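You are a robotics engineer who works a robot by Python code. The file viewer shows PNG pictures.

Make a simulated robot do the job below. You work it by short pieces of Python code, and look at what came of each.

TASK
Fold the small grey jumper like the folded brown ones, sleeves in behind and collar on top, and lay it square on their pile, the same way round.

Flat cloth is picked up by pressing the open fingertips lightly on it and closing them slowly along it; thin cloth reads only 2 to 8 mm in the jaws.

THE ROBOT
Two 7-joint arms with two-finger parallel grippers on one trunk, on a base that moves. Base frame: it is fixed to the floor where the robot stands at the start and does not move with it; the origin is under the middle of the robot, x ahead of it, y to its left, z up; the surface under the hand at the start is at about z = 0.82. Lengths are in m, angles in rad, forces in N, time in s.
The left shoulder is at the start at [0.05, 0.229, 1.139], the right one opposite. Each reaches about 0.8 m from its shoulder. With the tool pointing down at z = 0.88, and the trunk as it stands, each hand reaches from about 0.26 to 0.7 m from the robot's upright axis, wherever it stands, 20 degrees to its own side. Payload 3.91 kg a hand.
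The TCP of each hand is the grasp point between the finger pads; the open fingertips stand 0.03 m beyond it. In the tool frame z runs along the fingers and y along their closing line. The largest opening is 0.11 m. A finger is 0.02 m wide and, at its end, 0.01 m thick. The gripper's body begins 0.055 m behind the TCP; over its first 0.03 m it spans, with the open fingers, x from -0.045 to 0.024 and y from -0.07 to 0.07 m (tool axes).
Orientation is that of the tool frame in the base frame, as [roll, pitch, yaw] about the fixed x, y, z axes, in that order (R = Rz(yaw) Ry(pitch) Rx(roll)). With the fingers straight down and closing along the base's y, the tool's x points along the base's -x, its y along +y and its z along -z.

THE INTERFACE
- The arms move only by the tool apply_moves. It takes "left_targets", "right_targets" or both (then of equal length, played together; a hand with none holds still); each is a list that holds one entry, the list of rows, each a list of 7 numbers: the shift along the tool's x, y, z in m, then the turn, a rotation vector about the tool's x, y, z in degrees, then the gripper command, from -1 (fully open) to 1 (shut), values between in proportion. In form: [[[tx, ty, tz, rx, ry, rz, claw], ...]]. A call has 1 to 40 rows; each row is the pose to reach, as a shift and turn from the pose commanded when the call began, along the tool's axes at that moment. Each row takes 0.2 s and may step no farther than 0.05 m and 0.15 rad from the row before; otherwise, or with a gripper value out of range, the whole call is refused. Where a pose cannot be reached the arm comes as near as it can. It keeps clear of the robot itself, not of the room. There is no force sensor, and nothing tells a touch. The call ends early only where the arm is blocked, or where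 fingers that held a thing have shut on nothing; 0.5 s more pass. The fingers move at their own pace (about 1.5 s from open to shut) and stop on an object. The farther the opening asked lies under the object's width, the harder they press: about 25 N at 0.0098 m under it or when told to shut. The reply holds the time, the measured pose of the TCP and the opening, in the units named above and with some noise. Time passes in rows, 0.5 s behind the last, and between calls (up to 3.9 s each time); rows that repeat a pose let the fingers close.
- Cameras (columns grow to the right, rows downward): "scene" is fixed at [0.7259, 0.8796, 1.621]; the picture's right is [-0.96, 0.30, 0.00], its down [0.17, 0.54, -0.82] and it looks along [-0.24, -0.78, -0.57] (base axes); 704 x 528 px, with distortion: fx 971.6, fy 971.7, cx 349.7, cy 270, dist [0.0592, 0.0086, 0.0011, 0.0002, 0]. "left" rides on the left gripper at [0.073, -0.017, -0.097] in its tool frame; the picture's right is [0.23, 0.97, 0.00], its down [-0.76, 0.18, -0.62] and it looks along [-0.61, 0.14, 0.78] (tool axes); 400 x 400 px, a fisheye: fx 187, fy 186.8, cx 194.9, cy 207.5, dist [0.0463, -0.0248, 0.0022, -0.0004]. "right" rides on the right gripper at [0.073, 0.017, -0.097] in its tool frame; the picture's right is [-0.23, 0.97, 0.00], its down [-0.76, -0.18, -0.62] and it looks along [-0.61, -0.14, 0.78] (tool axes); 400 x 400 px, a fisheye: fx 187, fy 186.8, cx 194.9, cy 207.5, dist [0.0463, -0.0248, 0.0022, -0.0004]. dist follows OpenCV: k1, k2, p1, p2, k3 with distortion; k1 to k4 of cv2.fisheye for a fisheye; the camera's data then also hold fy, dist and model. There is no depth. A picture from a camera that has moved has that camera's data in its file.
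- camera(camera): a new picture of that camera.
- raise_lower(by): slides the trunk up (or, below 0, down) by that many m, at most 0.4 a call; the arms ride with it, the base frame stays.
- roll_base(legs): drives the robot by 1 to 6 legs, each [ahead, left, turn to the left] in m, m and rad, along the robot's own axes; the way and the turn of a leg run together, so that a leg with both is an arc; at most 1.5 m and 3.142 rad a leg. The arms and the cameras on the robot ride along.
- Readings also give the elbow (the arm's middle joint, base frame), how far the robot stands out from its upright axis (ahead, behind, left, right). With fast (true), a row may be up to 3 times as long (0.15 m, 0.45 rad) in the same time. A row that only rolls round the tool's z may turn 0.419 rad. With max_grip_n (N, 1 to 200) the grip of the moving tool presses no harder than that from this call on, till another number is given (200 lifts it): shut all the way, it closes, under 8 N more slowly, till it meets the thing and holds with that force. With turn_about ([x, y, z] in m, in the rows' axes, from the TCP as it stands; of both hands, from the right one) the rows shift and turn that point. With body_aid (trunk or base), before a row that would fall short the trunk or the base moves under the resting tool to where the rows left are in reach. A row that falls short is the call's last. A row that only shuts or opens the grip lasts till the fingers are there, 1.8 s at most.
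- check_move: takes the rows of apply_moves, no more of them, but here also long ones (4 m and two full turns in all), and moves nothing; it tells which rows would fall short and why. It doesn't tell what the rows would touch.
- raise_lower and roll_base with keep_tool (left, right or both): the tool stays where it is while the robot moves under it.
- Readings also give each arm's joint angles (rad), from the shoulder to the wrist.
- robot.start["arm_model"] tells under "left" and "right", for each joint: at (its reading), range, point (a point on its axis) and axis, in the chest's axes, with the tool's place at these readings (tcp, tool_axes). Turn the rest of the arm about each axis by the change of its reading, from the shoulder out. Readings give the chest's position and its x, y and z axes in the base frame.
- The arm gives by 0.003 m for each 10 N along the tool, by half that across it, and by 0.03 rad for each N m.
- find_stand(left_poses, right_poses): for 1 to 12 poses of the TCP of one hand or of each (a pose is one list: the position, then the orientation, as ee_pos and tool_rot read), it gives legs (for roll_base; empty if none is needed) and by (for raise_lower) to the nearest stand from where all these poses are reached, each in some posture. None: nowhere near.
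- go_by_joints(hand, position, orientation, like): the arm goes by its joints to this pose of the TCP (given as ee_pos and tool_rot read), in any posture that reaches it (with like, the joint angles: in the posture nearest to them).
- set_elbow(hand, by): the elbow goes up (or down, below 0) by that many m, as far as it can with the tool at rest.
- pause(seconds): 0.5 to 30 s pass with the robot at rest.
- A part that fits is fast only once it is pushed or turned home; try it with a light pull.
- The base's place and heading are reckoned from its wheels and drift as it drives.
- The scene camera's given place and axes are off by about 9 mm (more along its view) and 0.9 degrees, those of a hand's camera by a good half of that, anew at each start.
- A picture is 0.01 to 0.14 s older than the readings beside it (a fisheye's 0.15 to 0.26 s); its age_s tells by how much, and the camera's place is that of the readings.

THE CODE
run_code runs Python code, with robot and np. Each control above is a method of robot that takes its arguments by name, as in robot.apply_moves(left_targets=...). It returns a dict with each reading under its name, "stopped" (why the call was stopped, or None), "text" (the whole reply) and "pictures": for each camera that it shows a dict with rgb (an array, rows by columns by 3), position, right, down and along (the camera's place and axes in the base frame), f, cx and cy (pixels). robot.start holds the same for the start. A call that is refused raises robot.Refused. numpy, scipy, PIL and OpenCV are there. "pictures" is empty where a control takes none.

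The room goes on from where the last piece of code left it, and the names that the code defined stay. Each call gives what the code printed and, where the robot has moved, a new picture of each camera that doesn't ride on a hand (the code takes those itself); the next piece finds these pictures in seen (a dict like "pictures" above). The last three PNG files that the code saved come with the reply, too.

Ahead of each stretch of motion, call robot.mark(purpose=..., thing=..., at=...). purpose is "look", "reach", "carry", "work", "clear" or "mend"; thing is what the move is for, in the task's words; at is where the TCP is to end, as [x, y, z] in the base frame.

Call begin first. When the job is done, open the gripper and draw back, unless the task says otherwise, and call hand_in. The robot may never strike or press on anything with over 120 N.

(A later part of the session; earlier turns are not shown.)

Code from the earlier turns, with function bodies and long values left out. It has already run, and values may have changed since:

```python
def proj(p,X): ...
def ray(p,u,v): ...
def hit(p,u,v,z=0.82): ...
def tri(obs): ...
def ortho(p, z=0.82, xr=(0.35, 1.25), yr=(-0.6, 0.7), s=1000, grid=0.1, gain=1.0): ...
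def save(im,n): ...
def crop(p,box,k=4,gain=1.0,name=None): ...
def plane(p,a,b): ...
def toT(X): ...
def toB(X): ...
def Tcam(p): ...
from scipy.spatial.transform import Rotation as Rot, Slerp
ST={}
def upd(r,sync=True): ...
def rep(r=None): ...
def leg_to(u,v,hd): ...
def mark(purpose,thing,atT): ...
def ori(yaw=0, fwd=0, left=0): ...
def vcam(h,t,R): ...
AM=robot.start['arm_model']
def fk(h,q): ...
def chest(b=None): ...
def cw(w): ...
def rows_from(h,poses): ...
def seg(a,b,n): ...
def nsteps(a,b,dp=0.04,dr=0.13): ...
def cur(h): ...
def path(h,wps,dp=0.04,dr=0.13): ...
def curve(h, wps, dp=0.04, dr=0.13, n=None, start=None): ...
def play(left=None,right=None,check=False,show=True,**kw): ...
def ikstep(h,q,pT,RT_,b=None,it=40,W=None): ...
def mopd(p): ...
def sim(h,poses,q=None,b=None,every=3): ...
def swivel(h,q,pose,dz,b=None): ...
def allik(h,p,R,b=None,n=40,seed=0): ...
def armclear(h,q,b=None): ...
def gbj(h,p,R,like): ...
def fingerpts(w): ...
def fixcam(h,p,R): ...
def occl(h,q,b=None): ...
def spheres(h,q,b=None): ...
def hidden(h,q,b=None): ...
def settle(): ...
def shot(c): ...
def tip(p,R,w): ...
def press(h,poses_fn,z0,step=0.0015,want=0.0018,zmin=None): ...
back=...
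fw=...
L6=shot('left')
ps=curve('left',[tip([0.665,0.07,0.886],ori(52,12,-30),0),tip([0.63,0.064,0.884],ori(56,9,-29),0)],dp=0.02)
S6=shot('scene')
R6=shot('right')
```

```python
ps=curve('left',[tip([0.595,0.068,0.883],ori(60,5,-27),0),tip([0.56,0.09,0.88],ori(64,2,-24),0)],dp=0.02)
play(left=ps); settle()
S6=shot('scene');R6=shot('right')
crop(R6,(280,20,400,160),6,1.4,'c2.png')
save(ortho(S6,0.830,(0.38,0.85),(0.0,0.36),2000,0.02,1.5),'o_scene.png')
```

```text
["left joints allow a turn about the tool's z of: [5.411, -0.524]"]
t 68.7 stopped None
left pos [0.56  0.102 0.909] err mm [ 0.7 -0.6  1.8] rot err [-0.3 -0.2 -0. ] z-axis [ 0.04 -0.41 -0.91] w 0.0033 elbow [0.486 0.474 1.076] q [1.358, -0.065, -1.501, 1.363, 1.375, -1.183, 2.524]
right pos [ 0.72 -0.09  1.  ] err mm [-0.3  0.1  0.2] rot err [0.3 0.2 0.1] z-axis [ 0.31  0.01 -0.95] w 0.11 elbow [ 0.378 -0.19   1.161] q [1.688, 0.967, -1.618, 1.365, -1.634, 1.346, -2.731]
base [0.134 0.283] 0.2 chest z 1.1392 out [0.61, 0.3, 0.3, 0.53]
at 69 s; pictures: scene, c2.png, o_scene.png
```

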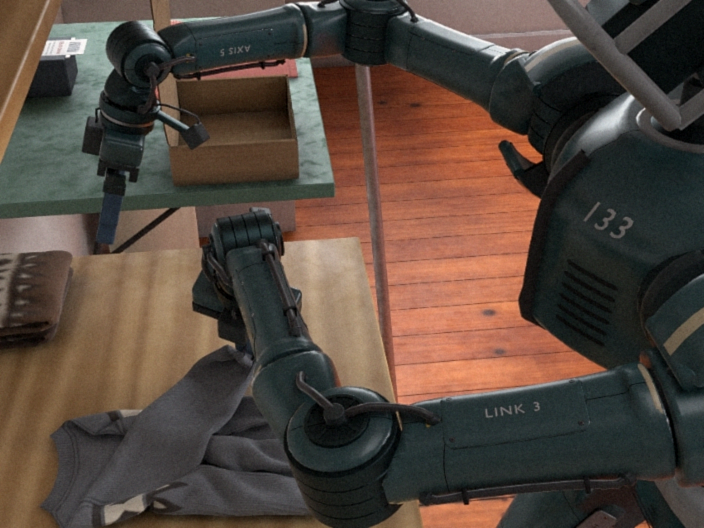

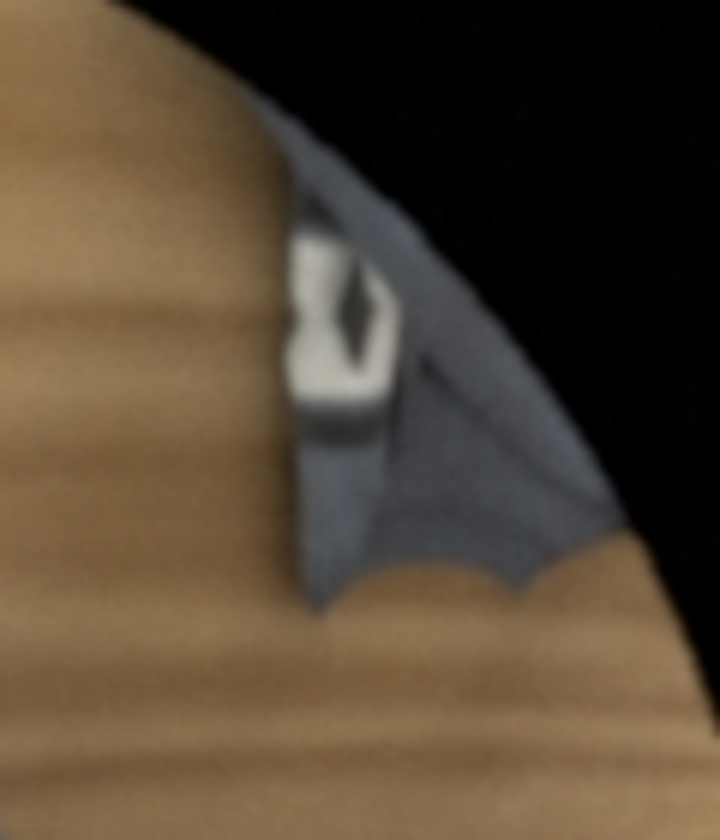

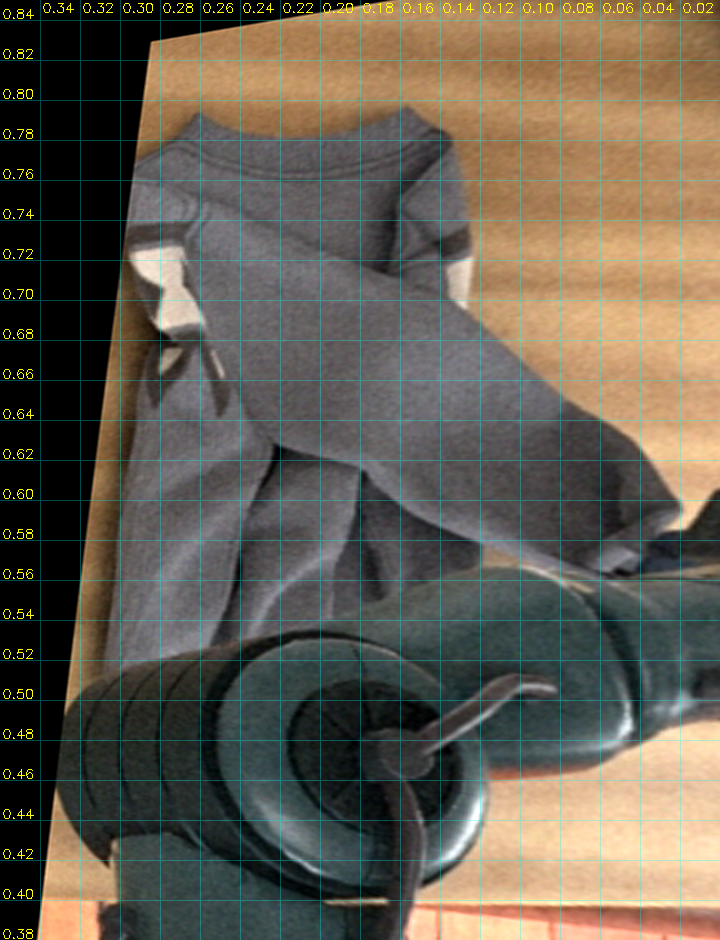

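```python
ps=curve('left',[tip([0.522,0.135,0.875],ori(68,0,-20),0),tip([0.498,0.175,0.862],ori(72,0,-14),0),tip([0.49,0.197,0.846],ori(74,0,-10),0)],dp=0.022); sim('left',ps,every=3)
mark('work','left sleeve of the grey jumper',ps[-1][0])
play(left=ps); settle()
S6=shot('scene');L6=shot('left')
crop(L6,(0,0,400,400),2,1.3,'c1.png')
save(ortho(S6,0.830,(0.38,0.85),(0.0,0.36),2000,0.02,1.5),'o_scene.png')
```

```text
0 [0.544 0.118 0.907] e 0.0 0.0 elb [0.487 0.487 1.075] mop 0.866 wr [0.54  0.191 1.082] [ 1.36 -0.02 -1.51  1.45  1.37 -1.22  2.6 ]
3 [0.506 0.169 0.897] e 0.0 0.0 elb [0.489 0.522 1.077] mop 0.901 wr [0.505 0.222 1.079] [ 1.37  0.09 -1.55  1.68  1.37 -1.31  2.81]
5 [0.49  0.202 0.876] e 0.0 0.0 elb [0.487 0.536 1.074] mop 0.914 wr [0.49  0.235 1.063] [ 1.36  0.14 -1.61  1.76  1.35 -1.37  2.92]
["left joints allow a turn about the tool's z of: [5.934, -0.349]"]
t 71.3 stopped None
left pos [0.49  0.202 0.878] err mm [-0.  -0.8  2.1] rot err [-0.5  0.1 -0. ] z-axis [-0.   -0.18 -0.98] w 0.0032 elbow [0.489 0.536 1.08 ] q [1.381, 0.138, -1.623, 1.763, 1.361, -1.347, 2.923]
right pos [ 0.72 -0.09  1.  ] err mm [-0.4  0.2  0.2] rot err [0.3 0.2 0.1] z-axis [ 0.31  0.01 -0.95] w 0.11 elbow [ 0.378 -0.19   1.161] q [1.688, 0.967, -1.618, 1.365, -1.635, 1.344, -2.731]
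base [0.134 0.283] 0.2 chest z 1.14 out [0.61, 0.3, 0.3, 0.53]
at 72 s; pictures: scene, c1.png, o_scene.png
```

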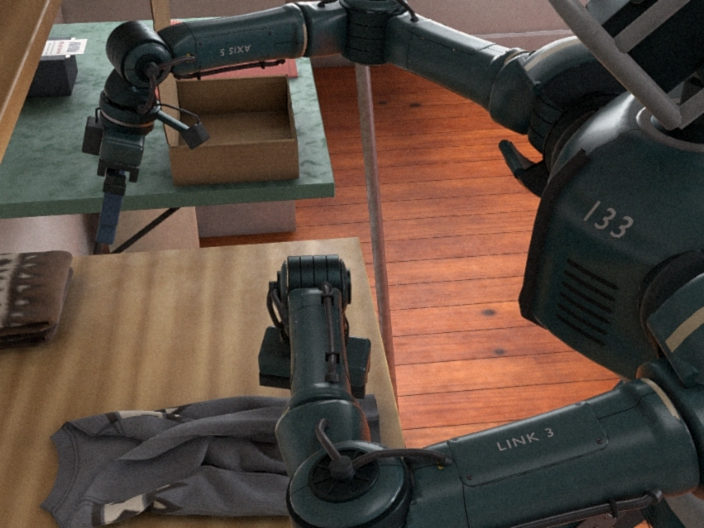

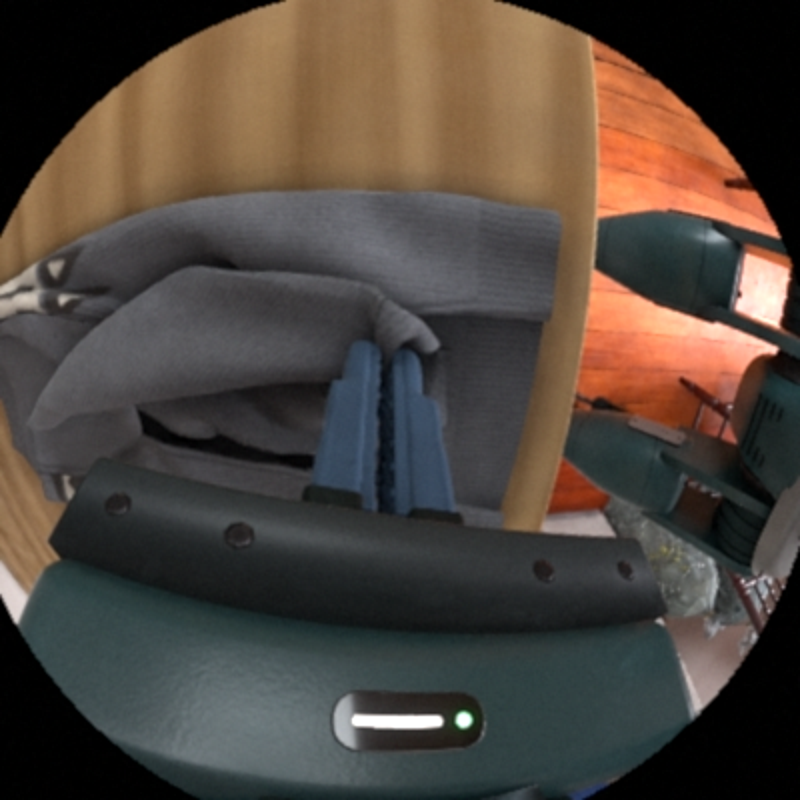

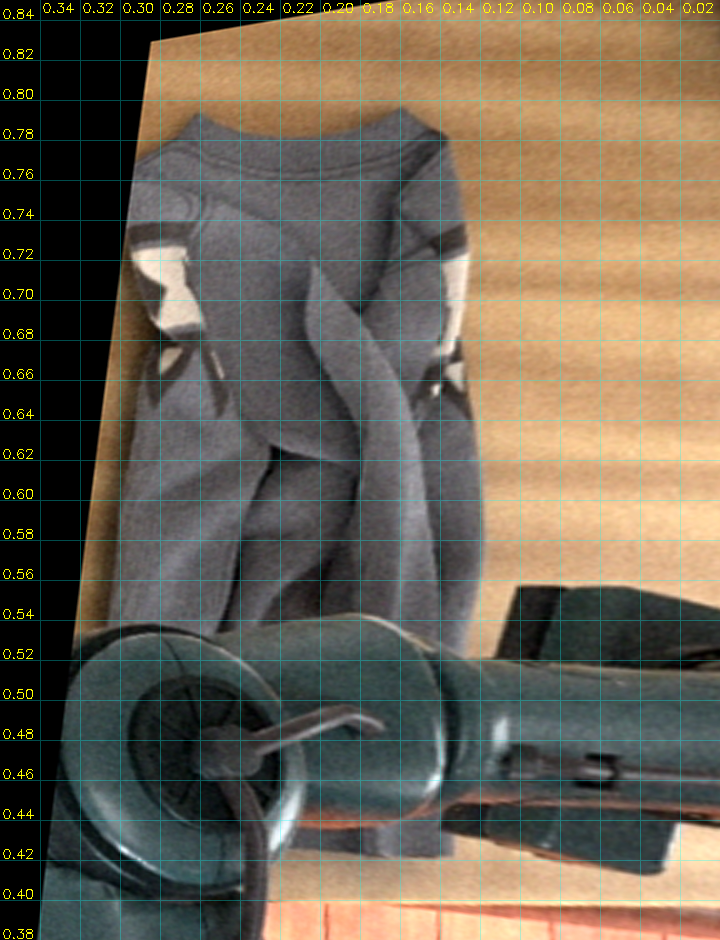

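```python
mark('clear','left sleeve of the grey jumper',[0.488,0.205,0.91])
ps=seg(cur('left'),tip([0.486,0.197,0.849],ori(74,0,-10),0.03),3)
play(left=ps,show=False)
mark('reach','left hem corner of the grey jumper',[0.45,0.305,0.905])
ps=curve('left',[tip([0.486,0.203,0.882],ori(72,0,-9),0.034),([0.465,0.26,0.92],ori(35,0,-4),0.036),([0.452,0.305,0.905],ori(0),0.036)],dp=0.03,dr=0.145); sim('left',ps,every=4)
play(left=ps); settle()
S6=shot('scene');L6=shot('left')
crop(L6,(60,70,280,260),5,1.4,'c1.png')
save(ortho(L6,0.828,(0.38,0.62),(0.1,0.38),3500,0.02,1.5),'o_left.png')
```

```text
["left joints allow a turn about the tool's z of: [5.934, -0.349]"]
0 [0.486 0.206 0.908] e 0.0 0.0 elb [0.492 0.537 1.098] mop 0.917 wr [0.486 0.237 1.095] [ 1.44  0.14 -1.58  1.8   1.42 -1.41  2.92]
4 [0.468 0.252 0.92 ] e 0.0 0.0 elb [0.49  0.567 1.117] mop 0.948 wr [0.469 0.268 1.109] [ 1.5   0.24 -1.6   1.95  1.48 -1.47  2.42]
8 [0.454 0.295 0.911] e 0.0 0.0 elb [0.483 0.597 1.122] mop 0.976 wr [0.455 0.298 1.101] [ 1.52  0.34 -1.65  2.07  1.48 -1.49  1.87]
9 [0.452 0.305 0.905] e 0.0 0.0 elb [0.481 0.603 1.122] mop 0.982 wr [0.452 0.305 1.095] [ 1.52  0.36 -1.68  2.09  1.47 -1.49  1.74]
["left joints allow a turn about the tool's z of: [4.712, -1.222]"]
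t 75.3 stopped None
left pos [0.452 0.304 0.906] err mm [ 0.  -1.1  1.4] rot err [-0.2  0.1 -0.3] z-axis [-0. -0. -1.] w 0.0349 elbow [0.481 0.603 1.118] q [1.506, 0.358, -1.658, 2.087, 1.464, -1.501, 1.728]
right pos [ 0.72 -0.09  1.  ] err mm [-0.3  0.1  0.2] rot err [0.3 0.2 0.1] z-axis [ 0.31  0.01 -0.95] w 0.11 elbow [ 0.378 -0.19   1.161] q [1.689, 0.967, -1.618, 1.365, -1.634, 1.346, -2.731]
base [0.134 0.283] 0.2 chest z 1.139 out [0.61, 0.3, 0.37, 0.53]
at 76 s; pictures: scene, c1.png, o_left.png
```

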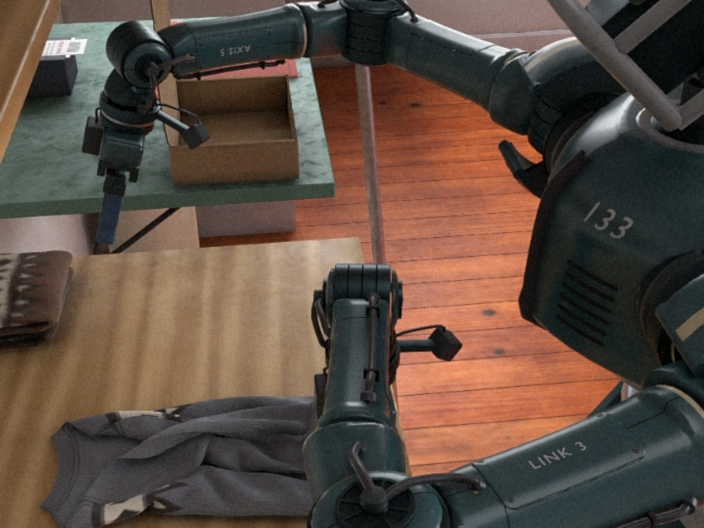

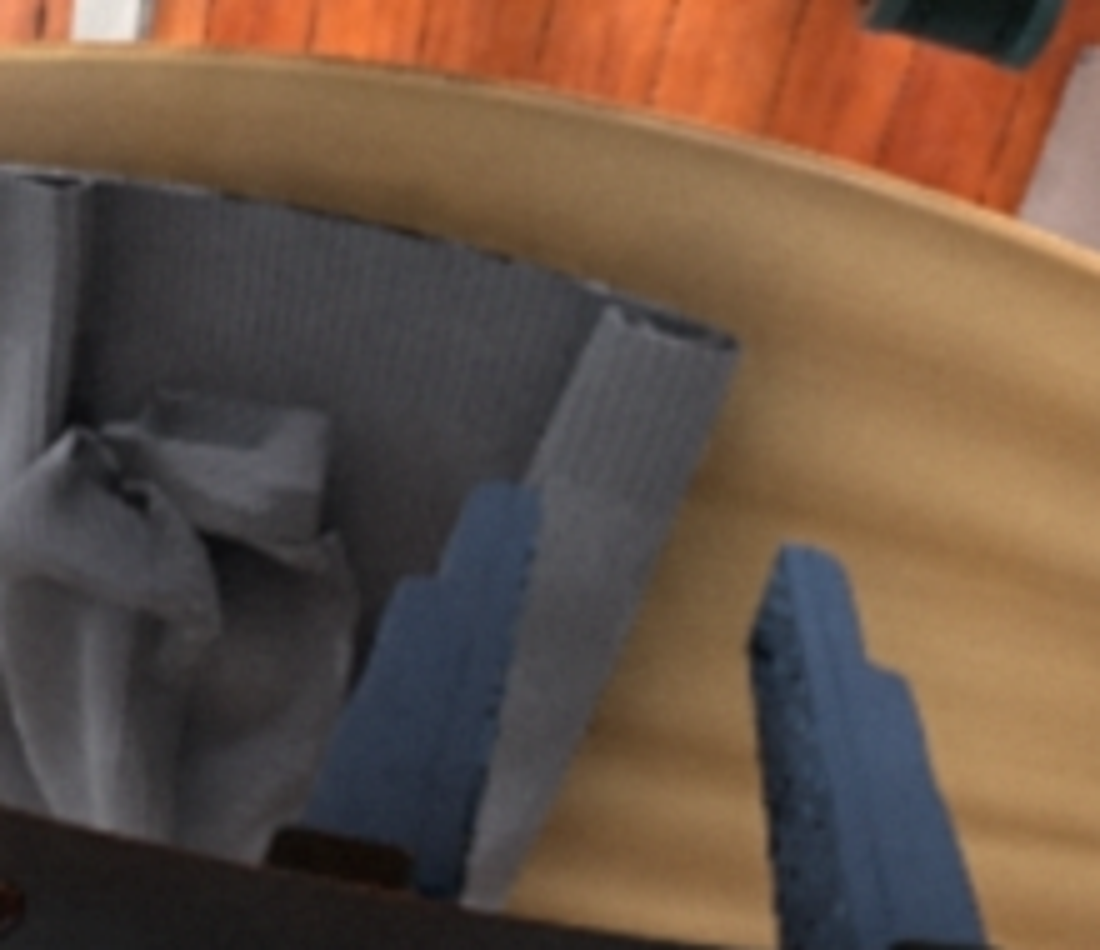

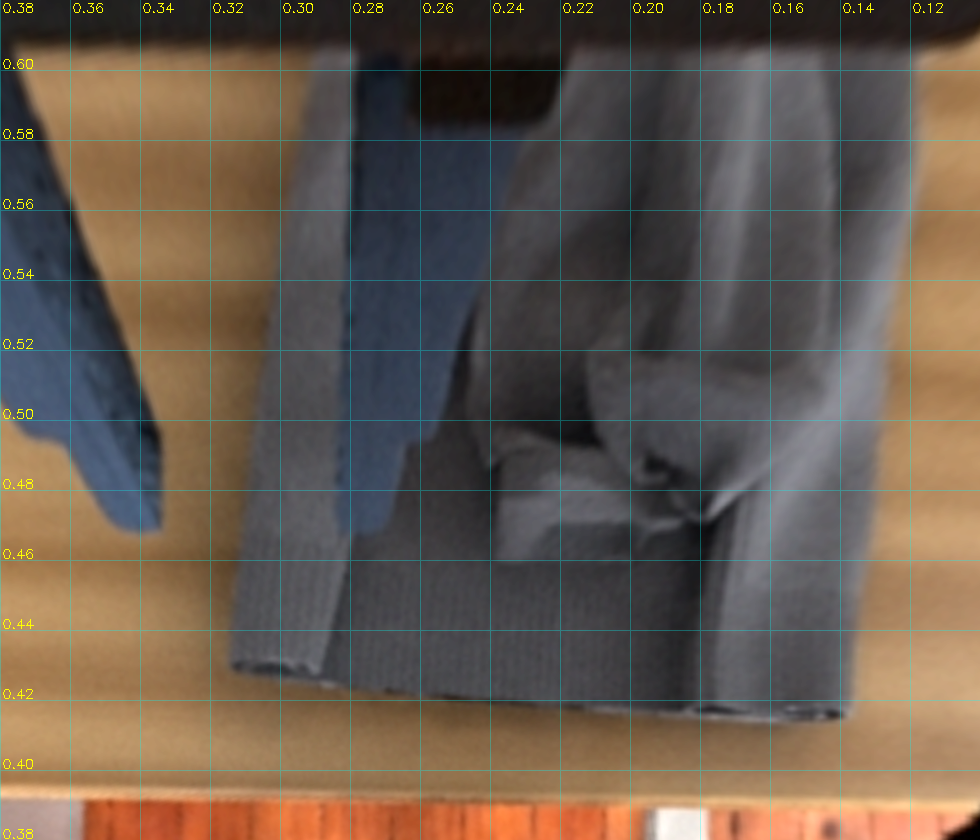

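```python
mark('work','left side of the grey jumper',[0.447,0.276,0.854])
ps=curve('left',[tip([0.447,0.305,0.845],ori(-6),0.004),tip([0.446,0.304,0.8235],ori(-6),0.0)],dp=0.012)
ps+=seg(ps[-1],tip([0.443,0.278,0.8235],ori(-6),0.0),5)
play(left=ps); settle()
L6=shot('left')
crop(L6,(60,70,280,260),5,1.4,'c1.png')
save(ortho(L6,0.826,(0.38,0.62),(0.1,0.38),3500,0.02,1.5),'o_left.png')
```

```text
["left joints allow a turn about the tool's z of: [4.712, -1.396]"]
t 78.0 stopped None
left pos [0.444 0.276 0.855] err mm [ 0.6 -1.6  1.6] rot err [-0.2  0.1 -0. ] z-axis [-0. -0. -1.] w 0.0 elbow [0.486 0.571 1.09 ] q [1.419, 0.251, -1.754, 2.004, 1.344, -1.431, 1.674]
right pos [ 0.72 -0.09  1.  ] err mm [-0.3  0.1  0.2] rot err [0.3 0.2 0.1] z-axis [ 0.31  0.01 -0.95] w 0.11 elbow [ 0.378 -0.189  1.162] q [1.688, 0.967, -1.618, 1.365, -1.635, 1.344, -2.731]
base [0.134 0.283] 0.2 chest z 1.14 out [0.61, 0.3, 0.34, 0.53]
at 79 s; pictures: scene, c1.png, o_left.png
```

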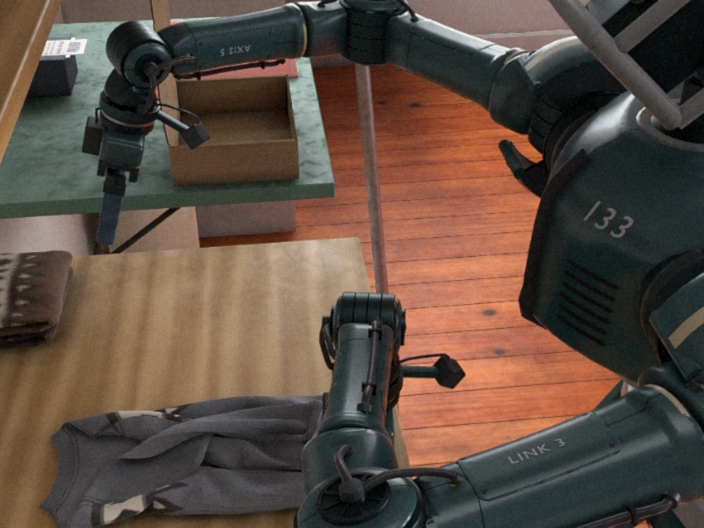

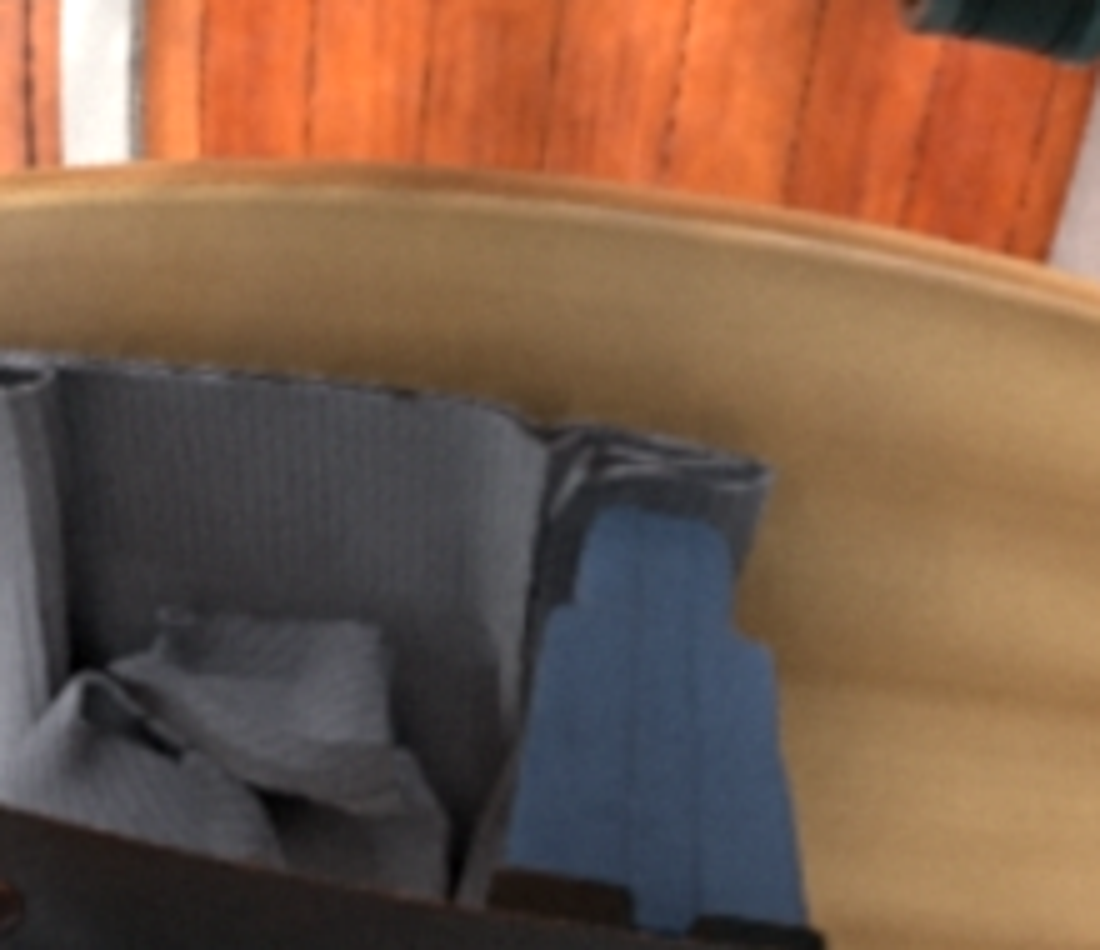

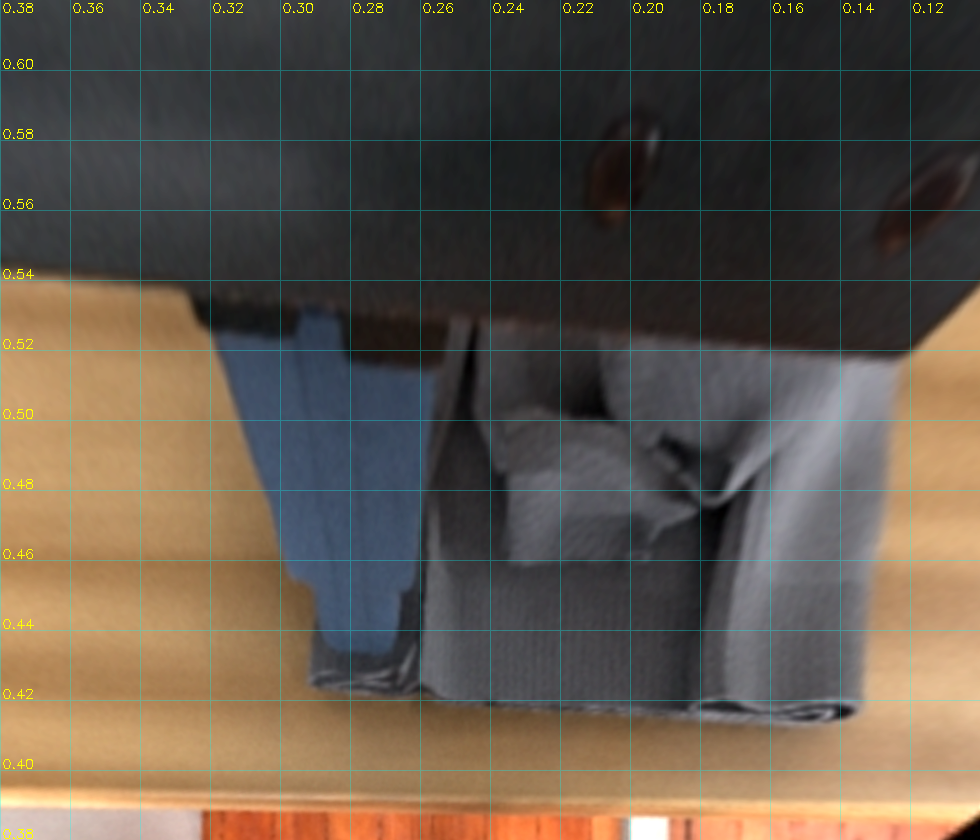

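```python
mark('mend','left side of the grey jumper',[0.445,0.294,0.88])
ps=seg(cur('left'),tip([0.445,0.294,0.8235],ori(-6),0.0),3)+[tip([0.445,0.294,0.833],ori(-6),0.0),tip([0.45,0.294,0.86],ori(-6),0.0)]
play(left=ps); settle()
L6=shot('left')
save(ortho(L6,0.826,(0.38,0.62),(0.1,0.38),3500,0.02,1.5),'o_left.png')
def foldpath(h,endlean=20,lat=12,n=16):
    s=1 if h=='right' else -1
    v0_,v1_=(0.147,0.150) if h=='right' else (0.281,0.287)
    u0_=0.762 if h=='right' else 0.752; u1_=0.44 if h=='right' else 0.452
    out=[]
    for f in np.linspace(0,1,n+1):
        t=np.pi*f
        out.append(tip([(u0_+u1_)/2+(u0_-u1_)/2*np.cos(t),v0_+(v1_-v0_)*f,0.823+0.14*np.sin(t)+0.018*f],ori(-90,endlean*f,s*lat),0))
    return out
def trace(h,poses,b,q):
    Q=[];E=0;mop=9
    for p,R,w in poses:
        q,ep,er,pts=ikstep(h,q,p,R,b); Q.append(q); E=max(E,ep+er*0.005); mop=min(mop,armclear(h,q,b)[0])
    Q=np.array(Q); lim=np.array(AM[h]['range'])
    return round(E,3),mop,np.minimum(Q-lim[:,0],lim[:,1]-Q).min(0).round(2),Q
for b in [(0.134,0.283,0),(0.15,0.26,0),(0.15,0.22,0),(0.17,0.22,0),(0.15,0.22,0,1.10),(0.16,0.25,-5)]:
    print(b)
    for h,q in(('right',[1.4,0.3,-1.6,0.8,-1.6,1.3,-0.4]),('left',[1.4,0.3,-1.6,0.8,1.5,-1.3,0.1])):
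        print('  ',h,trace(h,foldpath(h),b,q)[:3])
```

```text
["left joints allow a turn about the tool's z of: [4.538, -1.396]"]
t 80.0 stopped None
left pos [0.451 0.293 0.892] err mm [ 0.8 -1.1  1.9] rot err [-0.2  0.  -0. ] z-axis [-0. -0. -1.] w 0.0 elbow [0.484 0.591 1.11 ] q [1.48, 0.316, -1.686, 2.056, 1.428, -1.482, 1.644]
right pos [ 0.72 -0.09  1.  ] err mm [-0.4  0.2  0.3] rot err [0.3 0.1 0.1] z-axis [ 0.31  0.01 -0.95] w 0.11 elbow [ 0.378 -0.189  1.161] q [1.688, 0.967, -1.618, 1.365, -1.635, 1.344, -2.731]
base [0.134 0.283] 0.2 chest z 1.14 out [0.61, 0.3, 0.36, 0.53]
(0.134, 0.283, 0)
   right (np.float64(0.025), np.float64(0.098), array([1.35, 0.65, 0.84, 0.01, 0.5 , 0.59, 1.82]))
   left (np.float64(0.0), np.float64(0.578), array([1.32, 0.29, 0.72, 0.19, 1.24, 0.6 , 1.91]))
(0.15, 0.26, 0)
   right (np.float64(0.05), np.float64(0.1), array([1.34, 0.68, 0.89, 0.05, 0.49, 0.6 , 1.94]))
   left (np.float64(0.0), np.float64(0.578), array([1.33, 0.48, 0.71, 0.09, 1.26, 0.59, 2.06]))
(0.15, 0.22, 0)
   right (np.float64(0.021), np.float64(0.109), array([1.33, 0.58, 0.74, 0.03, 0.47, 0.59, 1.98]))
   left (np.float64(0.0), np.float64(0.578), array([1.34, 0.6 , 0.73, 0.01, 1.26, 0.59, 2.04]))
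(0.17, 0.22, 0)
   right (np.float64(0.043), np.float64(0.116), array([1.32, 0.66, 0.78, 0.04, 0.46, 0.52, 2.08]))
   left (np.float64(0.019), np.float64(0.573), array([1.33, 0.67, 0.94, 0.01, 1.27, 0.44, 2.13]))
(0.15, 0.22, 0, 1.1)
   right (np.float64(0.032), np.float64(0.109), array([1.26, 0.61, 0.87, 0.03, 0.67, 0.53, 2.02]))
   left (np.float64(0.012), np.float64(0.575), array([1.27, 0.62, 0.94, 0.01, 1.23, 0.5 , 2.08]))
(0.16, 0.25, -5)
   right (np.float64(0.023), np.float64(0.1), array([1.34, 0.51, 0.76, 0.02, 0.48, 0.6 , 1.9 ]))
   left (np.float64(0.017), np.float64(0.573), array([1.32, 0.72, 0.89, 0.03, 1.28, 0.42, 2.2 ]))
at 81 s; pictures: scene, o_left.png
```

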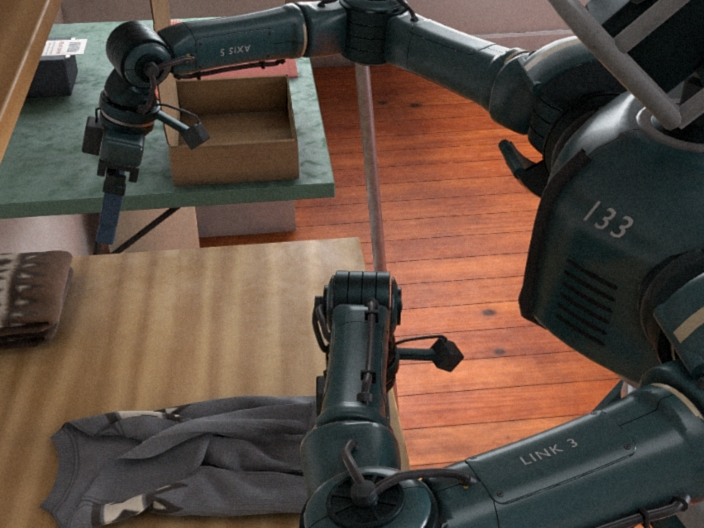

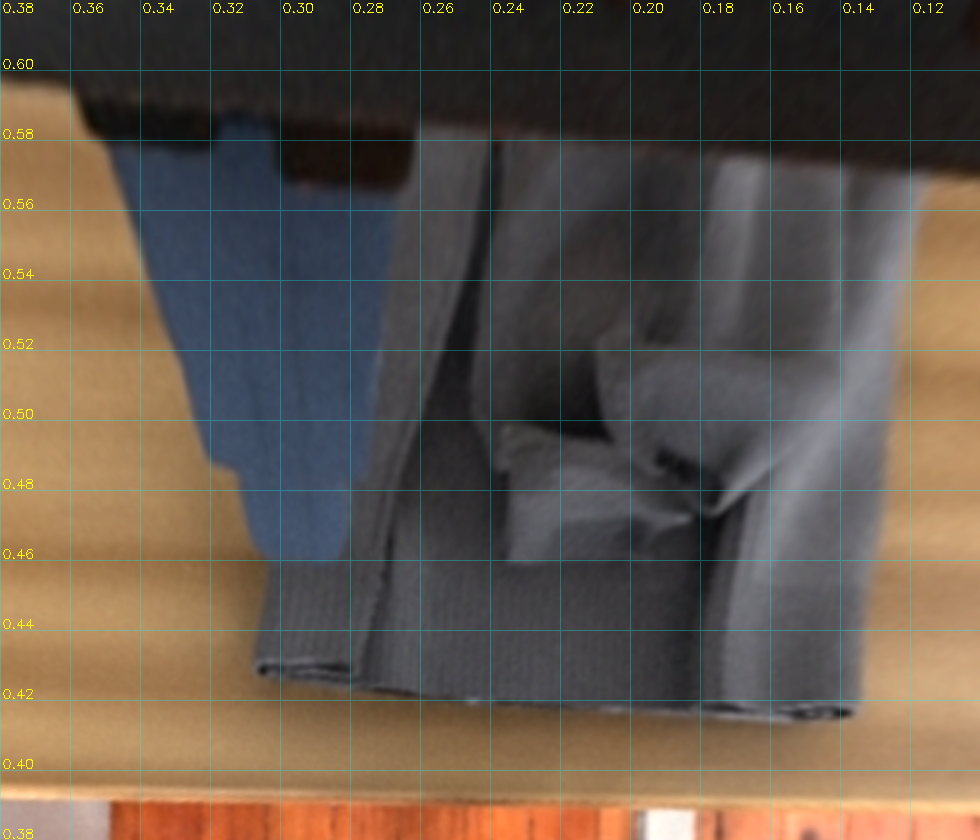

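```python
def ori2(fwd,side,yaw=0):
    # closing in the u-z plane (camera on the +v side); side>0: fingers toward +v, about the closing axis; fwd: toward +u
    return Rot.from_euler('z',yaw,degrees=True).as_matrix()@Rot.from_euler('y',-fwd,degrees=True).as_matrix()@Rot.from_euler('x',side,degrees=True).as_matrix()@ori(-90)
def fold2(h):
    s=6 if h=='right' else -14; v=0.147 if h=='right' else 0.281; du=0 if h=='right' else -0.008
    W=[tip([0.762+du,v,0.823],ori2(-8,s),0),tip([0.745+du,v,0.90],ori2(0,s),0),tip([0.70+du,v,1.0],ori2(8,s),0),tip([0.61,v,0.97],ori2(18,s),0),tip([0.545,v,0.89],ori2(26,s),0),tip([0.535,v,0.845],ori2(28,s),0)]
    return [W[0]]+curve(h,W[1:],start=W[0])
def carry2(h,fl=60):
    s=-4 if h=='right' else -24; dv=-0.061 if h=='right' else 0.061
    W=[tip([0.60,0.12+dv,0.826],ori2(20,4 if h=='right' else -14),0),tip([0.70,0.09+dv,1.0],ori2(30,s),0),tip([0.80,-0.03+dv,1.06],ori2(45,s),0),tip([0.955,-0.106+dv,1.045],ori2(fl,s),0),tip([0.88,-0.106+dv,0.975],ori2(48,s),0),tip([0.82,-0.106+dv,0.886],ori2(40,s),0)]
    return [W[0]]+curve(h,W[1:],start=W[0])
seedq={'right':[1.4,0.3,-1.6,0.8,-1.6,1.3,-0.4],'left':[1.4,0.3,-1.6,0.8,1.5,-1.3,0.1]}
for b in [(0.19,0.225,0),(0.2,0.25,-5),(0.215,0.225,-10),(0.23,0.2,-12),(0.23,0.2,-18),(0.23,0.23,-20),(0.23,0.16,-14)]:
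    print(b)
    for h in('right','left'):
        print('  fold ',h,trace(h,fold2(h),b,seedq[h])[:3])
    for h in('right','left'):
        print('  carry',h,trace(h,carry2(h),b,seedq[h])[:3])
```

```text
(0.19, 0.225, 0)
  fold  right (np.float64(0.0), np.float64(0.149), array([1.27, 0.58, 0.68, 0.08, 0.41, 0.46, 2.07]))
  fold  left (np.float64(0.0), np.float64(0.588), array([1.33, 0.63, 0.74, 0.08, 1.18, 0.55, 2.08]))
  carry right (np.float64(0.317), np.float64(0.052), array([1.38, 0.57, 1.42, 0.71, 0.4 , 0.23, 1.65]))
  carry left (np.float64(0.238), np.float64(0.473), array([1.3 , 0.02, 0.9 , 0.48, 1.66, 0.31, 2.16]))
(0.2, 0.25, -5)
  fold  right (np.float64(0.0), np.float64(0.138), array([1.27, 0.51, 0.69, 0.08, 0.4 , 0.46, 2.  ]))
  fold  left (np.float64(0.0), np.float64(0.588), array([1.32, 0.76, 0.7 , 0.03, 1.19, 0.55, 2.22]))
  carry right (np.float64(0.309), np.float64(0.073), array([1.4 , 0.55, 1.47, 0.69, 0.47, 0.24, 1.57]))
  carry left (np.float64(0.251), np.float64(0.465), array([1.29, 0.03, 0.71, 0.46, 1.7 , 0.32, 2.2 ]))
(0.215, 0.225, -10)
  fold  right (np.float64(0.0), np.float64(0.143), array([1.27, 0.32, 0.66, 0.14, 0.44, 0.47, 1.98]))
  fold  left (np.float64(0.079), np.float64(0.569), array([1.24, 0.71, 1.04, 0.11, 1.19, 0.04, 2.31]))
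  carry right (np.float64(0.299), np.float64(0.056), array([1.39, 0.4 , 1.42, 0.7 , 0.44, 0.25, 1.65]))
  carry left (np.float64(0.305), np.float64(0.451), array([1.39, 0.06, 0.9 , 0.32, 1.88, 0.33, 2.22]))
(0.23, 0.2, -12)
  fold  right (np.float64(0.0), np.float64(0.154), array([1.26, 0.24, 0.64, 0.17, 0.47, 0.47, 2.02]))
  fold  left (np.float64(0.134), np.float64(0.561), array([1.06, 0.54, 1.03, 0.16, 1.19, 0.  , 2.08]))
  carry right (np.float64(0.301), np.float64(0.043), array([1.37, 0.29, 1.37, 0.74, 0.35, 0.24, 1.72]))
  carry left (np.float64(0.345), np.float64(0.451), array([1.45, 0.21, 1.34, 0.68, 1.81, 0.3 , 2.2 ]))
(0.23, 0.2, -18)
  fold  right (np.float64(0.013), np.float64(0.142), array([1.29, 0.06, 0.68, 0.24, 0.48, 0.45, 1.91]))
  fold  left (np.float64(0.132), np.float64(0.56), array([0.93, 0.62, 1.02, 0.07, 1.19, 0.  , 2.16]))
  carry right (np.float64(0.274), np.float64(0.047), array([1.41, 0.2 , 1.39, 0.72, 0.45, 0.27, 1.69]))
  carry left (np.float64(0.372), np.float64(0.451), array([1.41, 0.31, 1.34, 0.73, 1.76, 0.27, 2.23]))
(0.23, 0.23, -20)
  fold  right (np.float64(0.013), np.float64(0.131), array([1.3 , 0.07, 0.7 , 0.21, 0.45, 0.45, 1.85]))
  fold  left (np.float64(0.122), np.float64(0.55), array([1.1 , 0.73, 1.02, 0.08, 1.2 , 0.  , 2.44]))
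  carry right (np.float64(0.272), np.float64(0.073), array([1.43, 0.25, 1.45, 0.67, 0.51, 0.27, 1.55]))
  carry left (np.float64(0.358), np.float64(0.439), array([1.41, 0.28, 1.29, 0.77, 1.78, 0.28, 2.32]))
(0.23, 0.16, -14)
  fold  right (np.float64(0.01), np.float64(0.152), array([1.28, 0.06, 0.66, 0.28, 0.52, 0.46, 1.99]))
  fold  left (np.float64(0.142), np.float64(0.587), array([0.89, 0.6 , 1.03, 0.09, 1.17, 0.01, 1.89]))
  carry right (np.float64(0.278), np.float64(0.013), array([1.37, 0.15, 1.32, 0.71, 0.37, 0.25, 1.88]))
  carry left (np.float64(0.381), np.float64(0.451), array([1.42, 0.24, 1.45, 0.77, 1.75, 0.25, 2.09]))
at 81 s; pictures: none, as the robot has not moved
```

```python
b=(0.23,0.2,-18)
for h in('right','left'):
    ps=carry2(h); sim(h,ps,q=seedq[h],b=b,every=2)
```

```text
0 [0.59  0.057 0.854] e 0.173 20.3 elb [ 0.489 -0.047  1.011] mop 0.344 wr [0.752 0.099 1.003] [ 1.1  -0.18 -1.13  0.8  -2.27  1.59 -1.02]
2 [0.62  0.053 0.926] e 0.165 19.9 elb [ 0.51  -0.048  1.074] mop 0.351 wr [0.766 0.106 1.106] [ 1.33 -0.2  -1.17  0.8  -2.16  1.69 -0.97]
4 [0.658 0.042 0.994] e 0.147 17.7 elb [ 0.516 -0.056  1.125] mop 0.347 wr [0.767 0.095 1.194] [ 1.5  -0.18 -1.15  0.8  -2.13  1.74 -0.97]
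6 [0.706 0.012 1.045] e 0.126 15.1 elb [ 0.515 -0.075  1.146] mop 0.329 wr [0.767 0.052 1.248] [ 1.56 -0.12 -1.03  0.8  -2.24  1.71 -1.06]
8 [ 0.746 -0.05   1.073] e 0.0 0.0 elb [ 0.441 -0.225  1.071] mop 0.161 wr [ 0.623 -0.036  1.218] [ 1.29  0.42 -0.95  1.74 -2.34  1.64 -0.84]
10 [ 0.8   -0.104  1.081] e 0.0 0.0 elb [ 0.435 -0.233  1.072] mop 0.152 wr [ 0.661 -0.09   1.209] [ 1.29  0.45 -0.93  1.55 -2.39  1.41 -1.  ]
12 [ 0.87  -0.139  1.075] e 0.0 0.0 elb [ 0.454 -0.211  1.078] mop 0.179 wr [ 0.719 -0.126  1.19 ] [ 1.32  0.36 -0.93  1.22 -2.42  1.15 -1.16]
14 [ 0.927 -0.165  1.056] e 0.0 0.0 elb [ 0.475 -0.18   1.083] mop 0.216 wr [ 0.765 -0.152  1.155] [ 1.35  0.24 -0.92  0.86 -2.41  0.86 -1.31]
16 [ 0.868 -0.165  1.005] e 0.0 0.0 elb [ 0.44  -0.217  1.05 ] mop 0.168 wr [ 0.723 -0.152  1.128] [ 1.22  0.39 -0.94  1.17 -2.41  1.06 -1.21]
18 [ 0.82  -0.165  0.943] e 0.0 0.0 elb [ 0.409 -0.237  1.021] mop 0.137 wr [ 0.691 -0.152  1.082] [ 1.1   0.49 -0.96  1.35 -2.41  1.13 -1.15]
19 [ 0.801 -0.165  0.909] e 0.0 0.0 elb [ 0.396 -0.242  1.008] mop 0.129 wr [ 0.679 -0.152  1.054] [ 1.04  0.52 -0.98  1.39 -2.41  1.13 -1.13]
0 [0.59  0.188 0.853] e 0.231 27.2 elb [0.602 0.279 1.01 ] mop 0.688 wr [0.748 0.018 0.978] [ 1.12 -0.06 -1.23  0.8   0.95 -1.58 -0.48]
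2 [0.621 0.185 0.925] e 0.231 27.9 elb [0.629 0.289 1.07 ] mop 0.708 wr [0.798 0.042 1.099] [ 1.32 -0.01 -1.12  0.8   1.06 -1.69 -0.61]
4 [0.659 0.174 0.993] e 0.215 26.0 elb [0.642 0.303 1.118] mop 0.726 wr [0.821 0.078 1.205] [ 1.47  0.04 -0.99  0.8   1.09 -1.74 -0.72]
6 [0.708 0.143 1.044] e 0.185 22.2 elb [0.642 0.3   1.145] mop 0.724 wr [0.814 0.084 1.263] [ 1.55  0.03 -0.92  0.8   1.01 -1.69 -0.76]
8 [0.748 0.082 1.072] e 0.145 16.9 elb [0.627 0.266 1.145] mop 0.687 wr [0.776 0.037 1.271] [ 1.55 -0.09 -0.86  0.8   0.76 -1.59 -0.71]
10 [0.803 0.028 1.079] e 0.0 0.0 elb [0.642 0.364 1.047] mop 0.783 wr [0.675 0.106 1.197] [ 1.22  0.23 -0.93  1.64  0.51 -1.51 -0.43]
12 [ 0.872 -0.007  1.074] e 0.0 0.0 elb [0.641 0.331 1.063] mop 0.751 wr [0.734 0.07  1.179] [ 1.28  0.13 -0.97  1.29  0.44 -1.26 -0.53]
14 [ 0.929 -0.033  1.054] e 0.0 0.0 elb [0.633 0.296 1.073] mop 0.716 wr [0.781 0.045 1.145] [ 1.32  0.01 -1.01  0.95  0.37 -0.98 -0.59]
16 [ 0.869 -0.033  1.003] e 0.0 0.0 elb [0.627 0.313 1.036] mop 0.729 wr [0.737 0.044 1.116] [ 1.2   0.06 -1.01  1.18  0.39 -1.15 -0.49]
18 [ 0.822 -0.033  0.941] e 0.0 0.0 elb [0.614 0.323 0.998] mop 0.733 wr [0.703 0.044 1.068] [ 1.07  0.08 -1.04  1.31  0.37 -1.21 -0.4 ]
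19 [ 0.802 -0.033  0.907] e 0.0 0.0 elb [0.605 0.326 0.981] mop 0.733 wr [0.691 0.044 1.04 ] [ 1.    0.08 -1.06  1.33  0.36 -1.21 -0.36]
at 81 s; pictures: none, as the robot has not moved
```

```python
def ikstep(h,q,pT,RT_,b=None,it=60,W=None):
    c,C=chest(b); pt=C.T@(np.array(pT)-c); Rt=C.T@RT_; q=np.array(q,float); lim=np.array(AM[h]['range'])
    for i in range(it):
        p,R,pts,axs=fk(h,q)
        e=np.r_[pt-p,0.3*Rot.from_matrix(Rt@R.T).as_rotvec()]
        if np.linalg.norm(e)<2e-4: break
        J=np.r_[np.cross(axs,p-pts).T,0.3*axs.T]
        free=np.ones(7,bool)
        for k in range(3):
            Jf=J*free; dq=Jf.T@np.linalg.solve(Jf@Jf.T+1e-4*np.eye(6),e)
            bad=((q<=lim[:,0]+1e-6)&(dq<0)|(q>=lim[:,1]-1e-6)&(dq>0))&free
            if not bad.any(): break
            free&=~bad
        m=np.abs(dq).max()
        q=np.clip(q+dq*min(1,0.2/max(m,1e-9)),lim[:,0],lim[:,1])
    p,R,pts,axs=fk(h,q)
    return q,np.linalg.norm(pt-p),np.degrees(Rot.from_matrix(Rt@R.T).magnitude()),pts@C.T+c
for b in [(0.19,0.225,0),(0.19,0.24,-3),(0.215,0.225,-10),(0.23,0.2,-12),(0.23,0.2,-18),(0.21,0.21,-16)]:
    print(b)
    for h in('right','left'):
        print('  fold ',h,trace(h,fold2(h),b,seedq[h])[:3])
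    for h in('right','left'):
        print('  carry',h,trace(h,carry2(h),b,seedq[h])[:3])
```

```text
(0.19, 0.225, 0)
  fold  right (np.float64(0.0), np.float64(0.149), array([1.27, 0.58, 0.68, 0.08, 0.41, 0.46, 2.07]))
  fold  left (np.float64(0.0), np.float64(0.588), array([1.33, 0.63, 0.74, 0.08, 1.18, 0.55, 2.08]))
  carry right (np.float64(0.0), np.float64(0.032), array([1.15, 1.2 , 0.74, 0.29, 0.66, 0.56, 1.99]))
  carry left (np.float64(0.089), np.float64(0.469), array([1.23, 0.  , 0.75, 0.39, 1.65, 0.85, 2.36]))
(0.19, 0.24, -3)
  fold  right (np.float64(0.0), np.float64(0.14), array([1.27, 0.51, 0.69, 0.1 , 0.41, 0.46, 1.99]))
  fold  left (np.float64(0.0), np.float64(0.588), array([1.32, 0.69, 0.73, 0.06, 1.18, 0.55, 2.15]))
  carry right (np.float64(0.0), np.float64(0.046), array([1.16, 1.11, 0.75, 0.33, 0.68, 0.59, 1.87]))
  carry left (np.float64(0.083), np.float64(0.464), array([1.23, 0.  , 0.74, 0.35, 1.65, 0.83, 2.37]))
(0.215, 0.225, -10)
  fold  right (np.float64(0.0), np.float64(0.143), array([1.27, 0.32, 0.66, 0.14, 0.44, 0.47, 1.98]))
  fold  left (np.float64(0.043), np.float64(0.579), array([1.32, 0.98, 1.04, 0.  , 1.19, 0.18, 2.31]))
  carry right (np.float64(0.0), np.float64(0.035), array([1.17, 0.96, 0.74, 0.35, 0.68, 0.59, 1.93]))
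  carry left (np.float64(0.103), np.float64(0.451), array([1.2 , 0.  , 0.61, 0.01, 1.51, 0.75, 2.15]))
(0.23, 0.2, -12)
  fold  right (np.float64(0.0), np.float64(0.154), array([1.26, 0.24, 0.64, 0.17, 0.47, 0.47, 2.02]))
  fold  left (np.float64(0.081), np.float64(0.573), array([0.97, 0.62, 1.03, 0.  , 1.19, 0.  , 2.1 ]))
  carry right (np.float64(0.0), np.float64(0.016), array([1.16, 0.93, 0.73, 0.35, 0.66, 0.57, 2.07]))
  carry left (np.float64(0.0), np.float64(0.451), array([1.19, 0.28, 0.7 , 0.21, 1.72, 0.72, 2.56]))
(0.23, 0.2, -18)
  fold  right (np.float64(0.007), np.float64(0.142), array([1.29, 0.  , 0.67, 0.24, 0.48, 0.46, 1.86]))
  fold  left (np.float64(0.108), np.float64(0.566), array([0.85, 0.57, 1.02, 0.  , 1.19, 0.  , 2.07]))
  carry right (np.float64(0.0), np.float64(0.027), array([1.18, 0.72, 0.75, 0.44, 0.7 , 0.61, 1.92]))
  carry left (np.float64(0.0), np.float64(0.451), array([1.17, 0.48, 0.68, 0.12, 1.74, 0.69, 2.5 ]))
(0.21, 0.21, -16)
  fold  right (np.float64(0.015), np.float64(0.136), array([1.28, 0.  , 0.68, 0.19, 0.49, 0.47, 1.78]))
  fold  left (np.float64(0.075), np.float64(0.574), array([0.99, 0.65, 1.04, 0.  , 1.18, 0.  , 2.16]))
  carry right (np.float64(0.0), np.float64(0.04), array([1.18, 0.7 , 0.75, 0.47, 0.72, 0.62, 1.79]))
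  carry left (np.float64(0.0), np.float64(0.451), array([1.19, 0.32, 0.71, 0.23, 1.72, 0.74, 2.57]))
at 81 s; pictures: none, as the robot has not moved
```

```python
def rel(bNew,pose):
    # the pose to take now so that it becomes `pose` after the base has gone to bNew
    c,C=chest(); c2,C2=chest((bNew[0],bNew[1],bNew[2],c[2]))
    return (c+C@C2.T@(np.array(pose[0])-c2),C@C2.T@pose[1],pose[2])
bF=(0.19,0.24,-2)
preR=tip([0.765,0.135,0.885],ori2(-3,8),0.032); preL=tip([0.755,0.29,0.885],ori2(-3,-14),0.032)
pR=curve('right',[rel(bF,preR)],n=14); pL=curve('left',[tip([0.52,0.32,0.90],ori(-30,0,-4),0.012),rel(bF,preL)],n=14)
sim('right',pR,every=6); sim('left',pL,every=6)
play(left=pL,right=pR,check=True)
```

```text
0 [ 0.72  -0.07   0.994] e 0.0 0.0 elb [ 0.388 -0.181  1.162] mop 0.195 wr [ 0.666 -0.067  1.176] [ 1.68  0.93 -1.63  1.38 -1.65  1.36 -2.57]
6 [0.718 0.053 0.957] e 0.0 0.0 elb [ 0.448 -0.112  1.153] mop 0.272 wr [0.699 0.054 1.146] [ 1.63  0.63 -1.64  1.28 -1.58  1.47 -1.71]
12 [0.716 0.176 0.921] e 0.0 0.0 elb [ 0.486 -0.028  1.128] mop 0.363 wr [0.724 0.155 1.109] [ 1.53  0.33 -1.61  1.05 -1.46  1.47 -1.  ]
13 [0.716 0.196 0.915] e 0.0 0.0 elb [ 0.489 -0.013  1.123] mop 0.377 wr [0.727 0.17  1.103] [ 1.52  0.29 -1.6   1.   -1.45  1.46 -0.9 ]
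0 [0.467 0.302 0.903] e 0.0 0.0 elb [0.481 0.604 1.119] mop 0.983 wr [0.466 0.305 1.093] [ 1.51  0.36 -1.67  2.04  1.46 -1.48  1.48]
6 [0.571 0.337 0.93 ] e 0.0 0.0 elb [0.467 0.642 1.128] mop 1.02 wr [0.569 0.36  1.118] [ 1.53  0.49 -1.59  1.78  1.56 -1.42  0.47]
12 [0.68  0.36  0.918] e 0.0 0.0 elb [0.476 0.618 1.112] mop 0.996 wr [0.686 0.403 1.103] [ 1.47  0.41 -1.53  1.27  1.66 -1.39 -0.58]
13 [0.699 0.362 0.914] e 0.0 0.0 elb [0.48  0.605 1.109] mop 0.983 wr [0.707 0.408 1.098] [ 1.46  0.36 -1.52  1.15  1.68 -1.4  -0.77]
every row is in reach
at 81 s; pictures: scene
```

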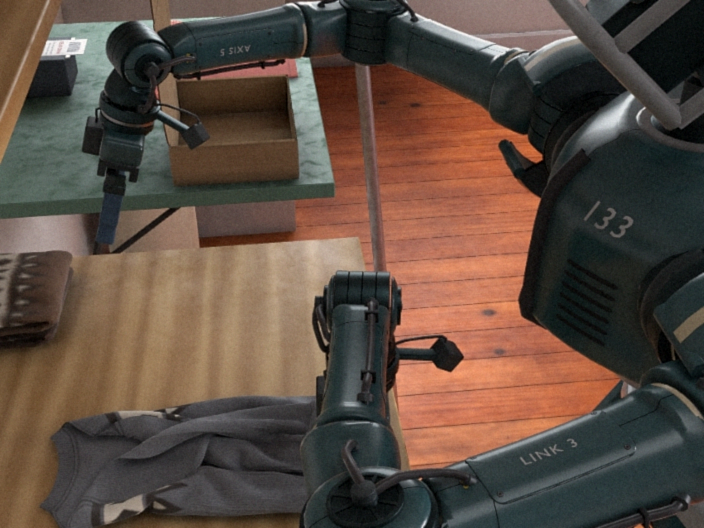

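```python
mark('reach','shoulders of the grey jumper',preR[0])
play(left=pL,right=pR,show=False)
r=robot.roll_base(legs=[leg_to(*bF)]); upd(r); settle(); upd(ST['r']); rep()
S7=shot('scene');L7=shot('left');R7=shot('right')
crop(L7,(0,0,400,400),2,1.3,'c1.png')
save(np.hstack([ortho(L7,0.826,(0.6,0.86),(0.08,0.36),2500,0.02,1.5),ortho(R7,0.826,(0.6,0.86),(0.08,0.36),2500,0.02,1.5)]),'o_lr.png')
crop(R7,(0,0,400,400),2,1.3,'c2.png')
```

```text
["left joints allow a turn about the tool's z of: [2.094, -3.84]", "right joints allow a turn about the tool's z of: [3.84, -2.094]"]
t 85.7 stopped None
left pos [0.758 0.295 0.915] err mm [0. 0. 0.] rot err [0. 0. 0.] z-axis [-0.05 -0.25 -0.97] w 0.0319 elbow [0.547 0.547 1.107] q [1.452, 0.361, -1.499, 1.147, 1.667, -1.407, -0.766]
right pos [0.768 0.13  0.915] err mm [0. 0. 0.] rot err [0. 0. 0.] z-axis [-0.05  0.14 -0.99] w 0.0319 elbow [ 0.533 -0.07   1.12 ] q [1.503, 0.286, -1.576, 1.004, -1.468, 1.468, -0.895]
base [0.195 0.239] -2.0 chest z 1.1405 out [0.64, 0.3, 0.39, 0.36]
at 86 s; pictures: scene, c1.png, o_lr.png, c2.png
```

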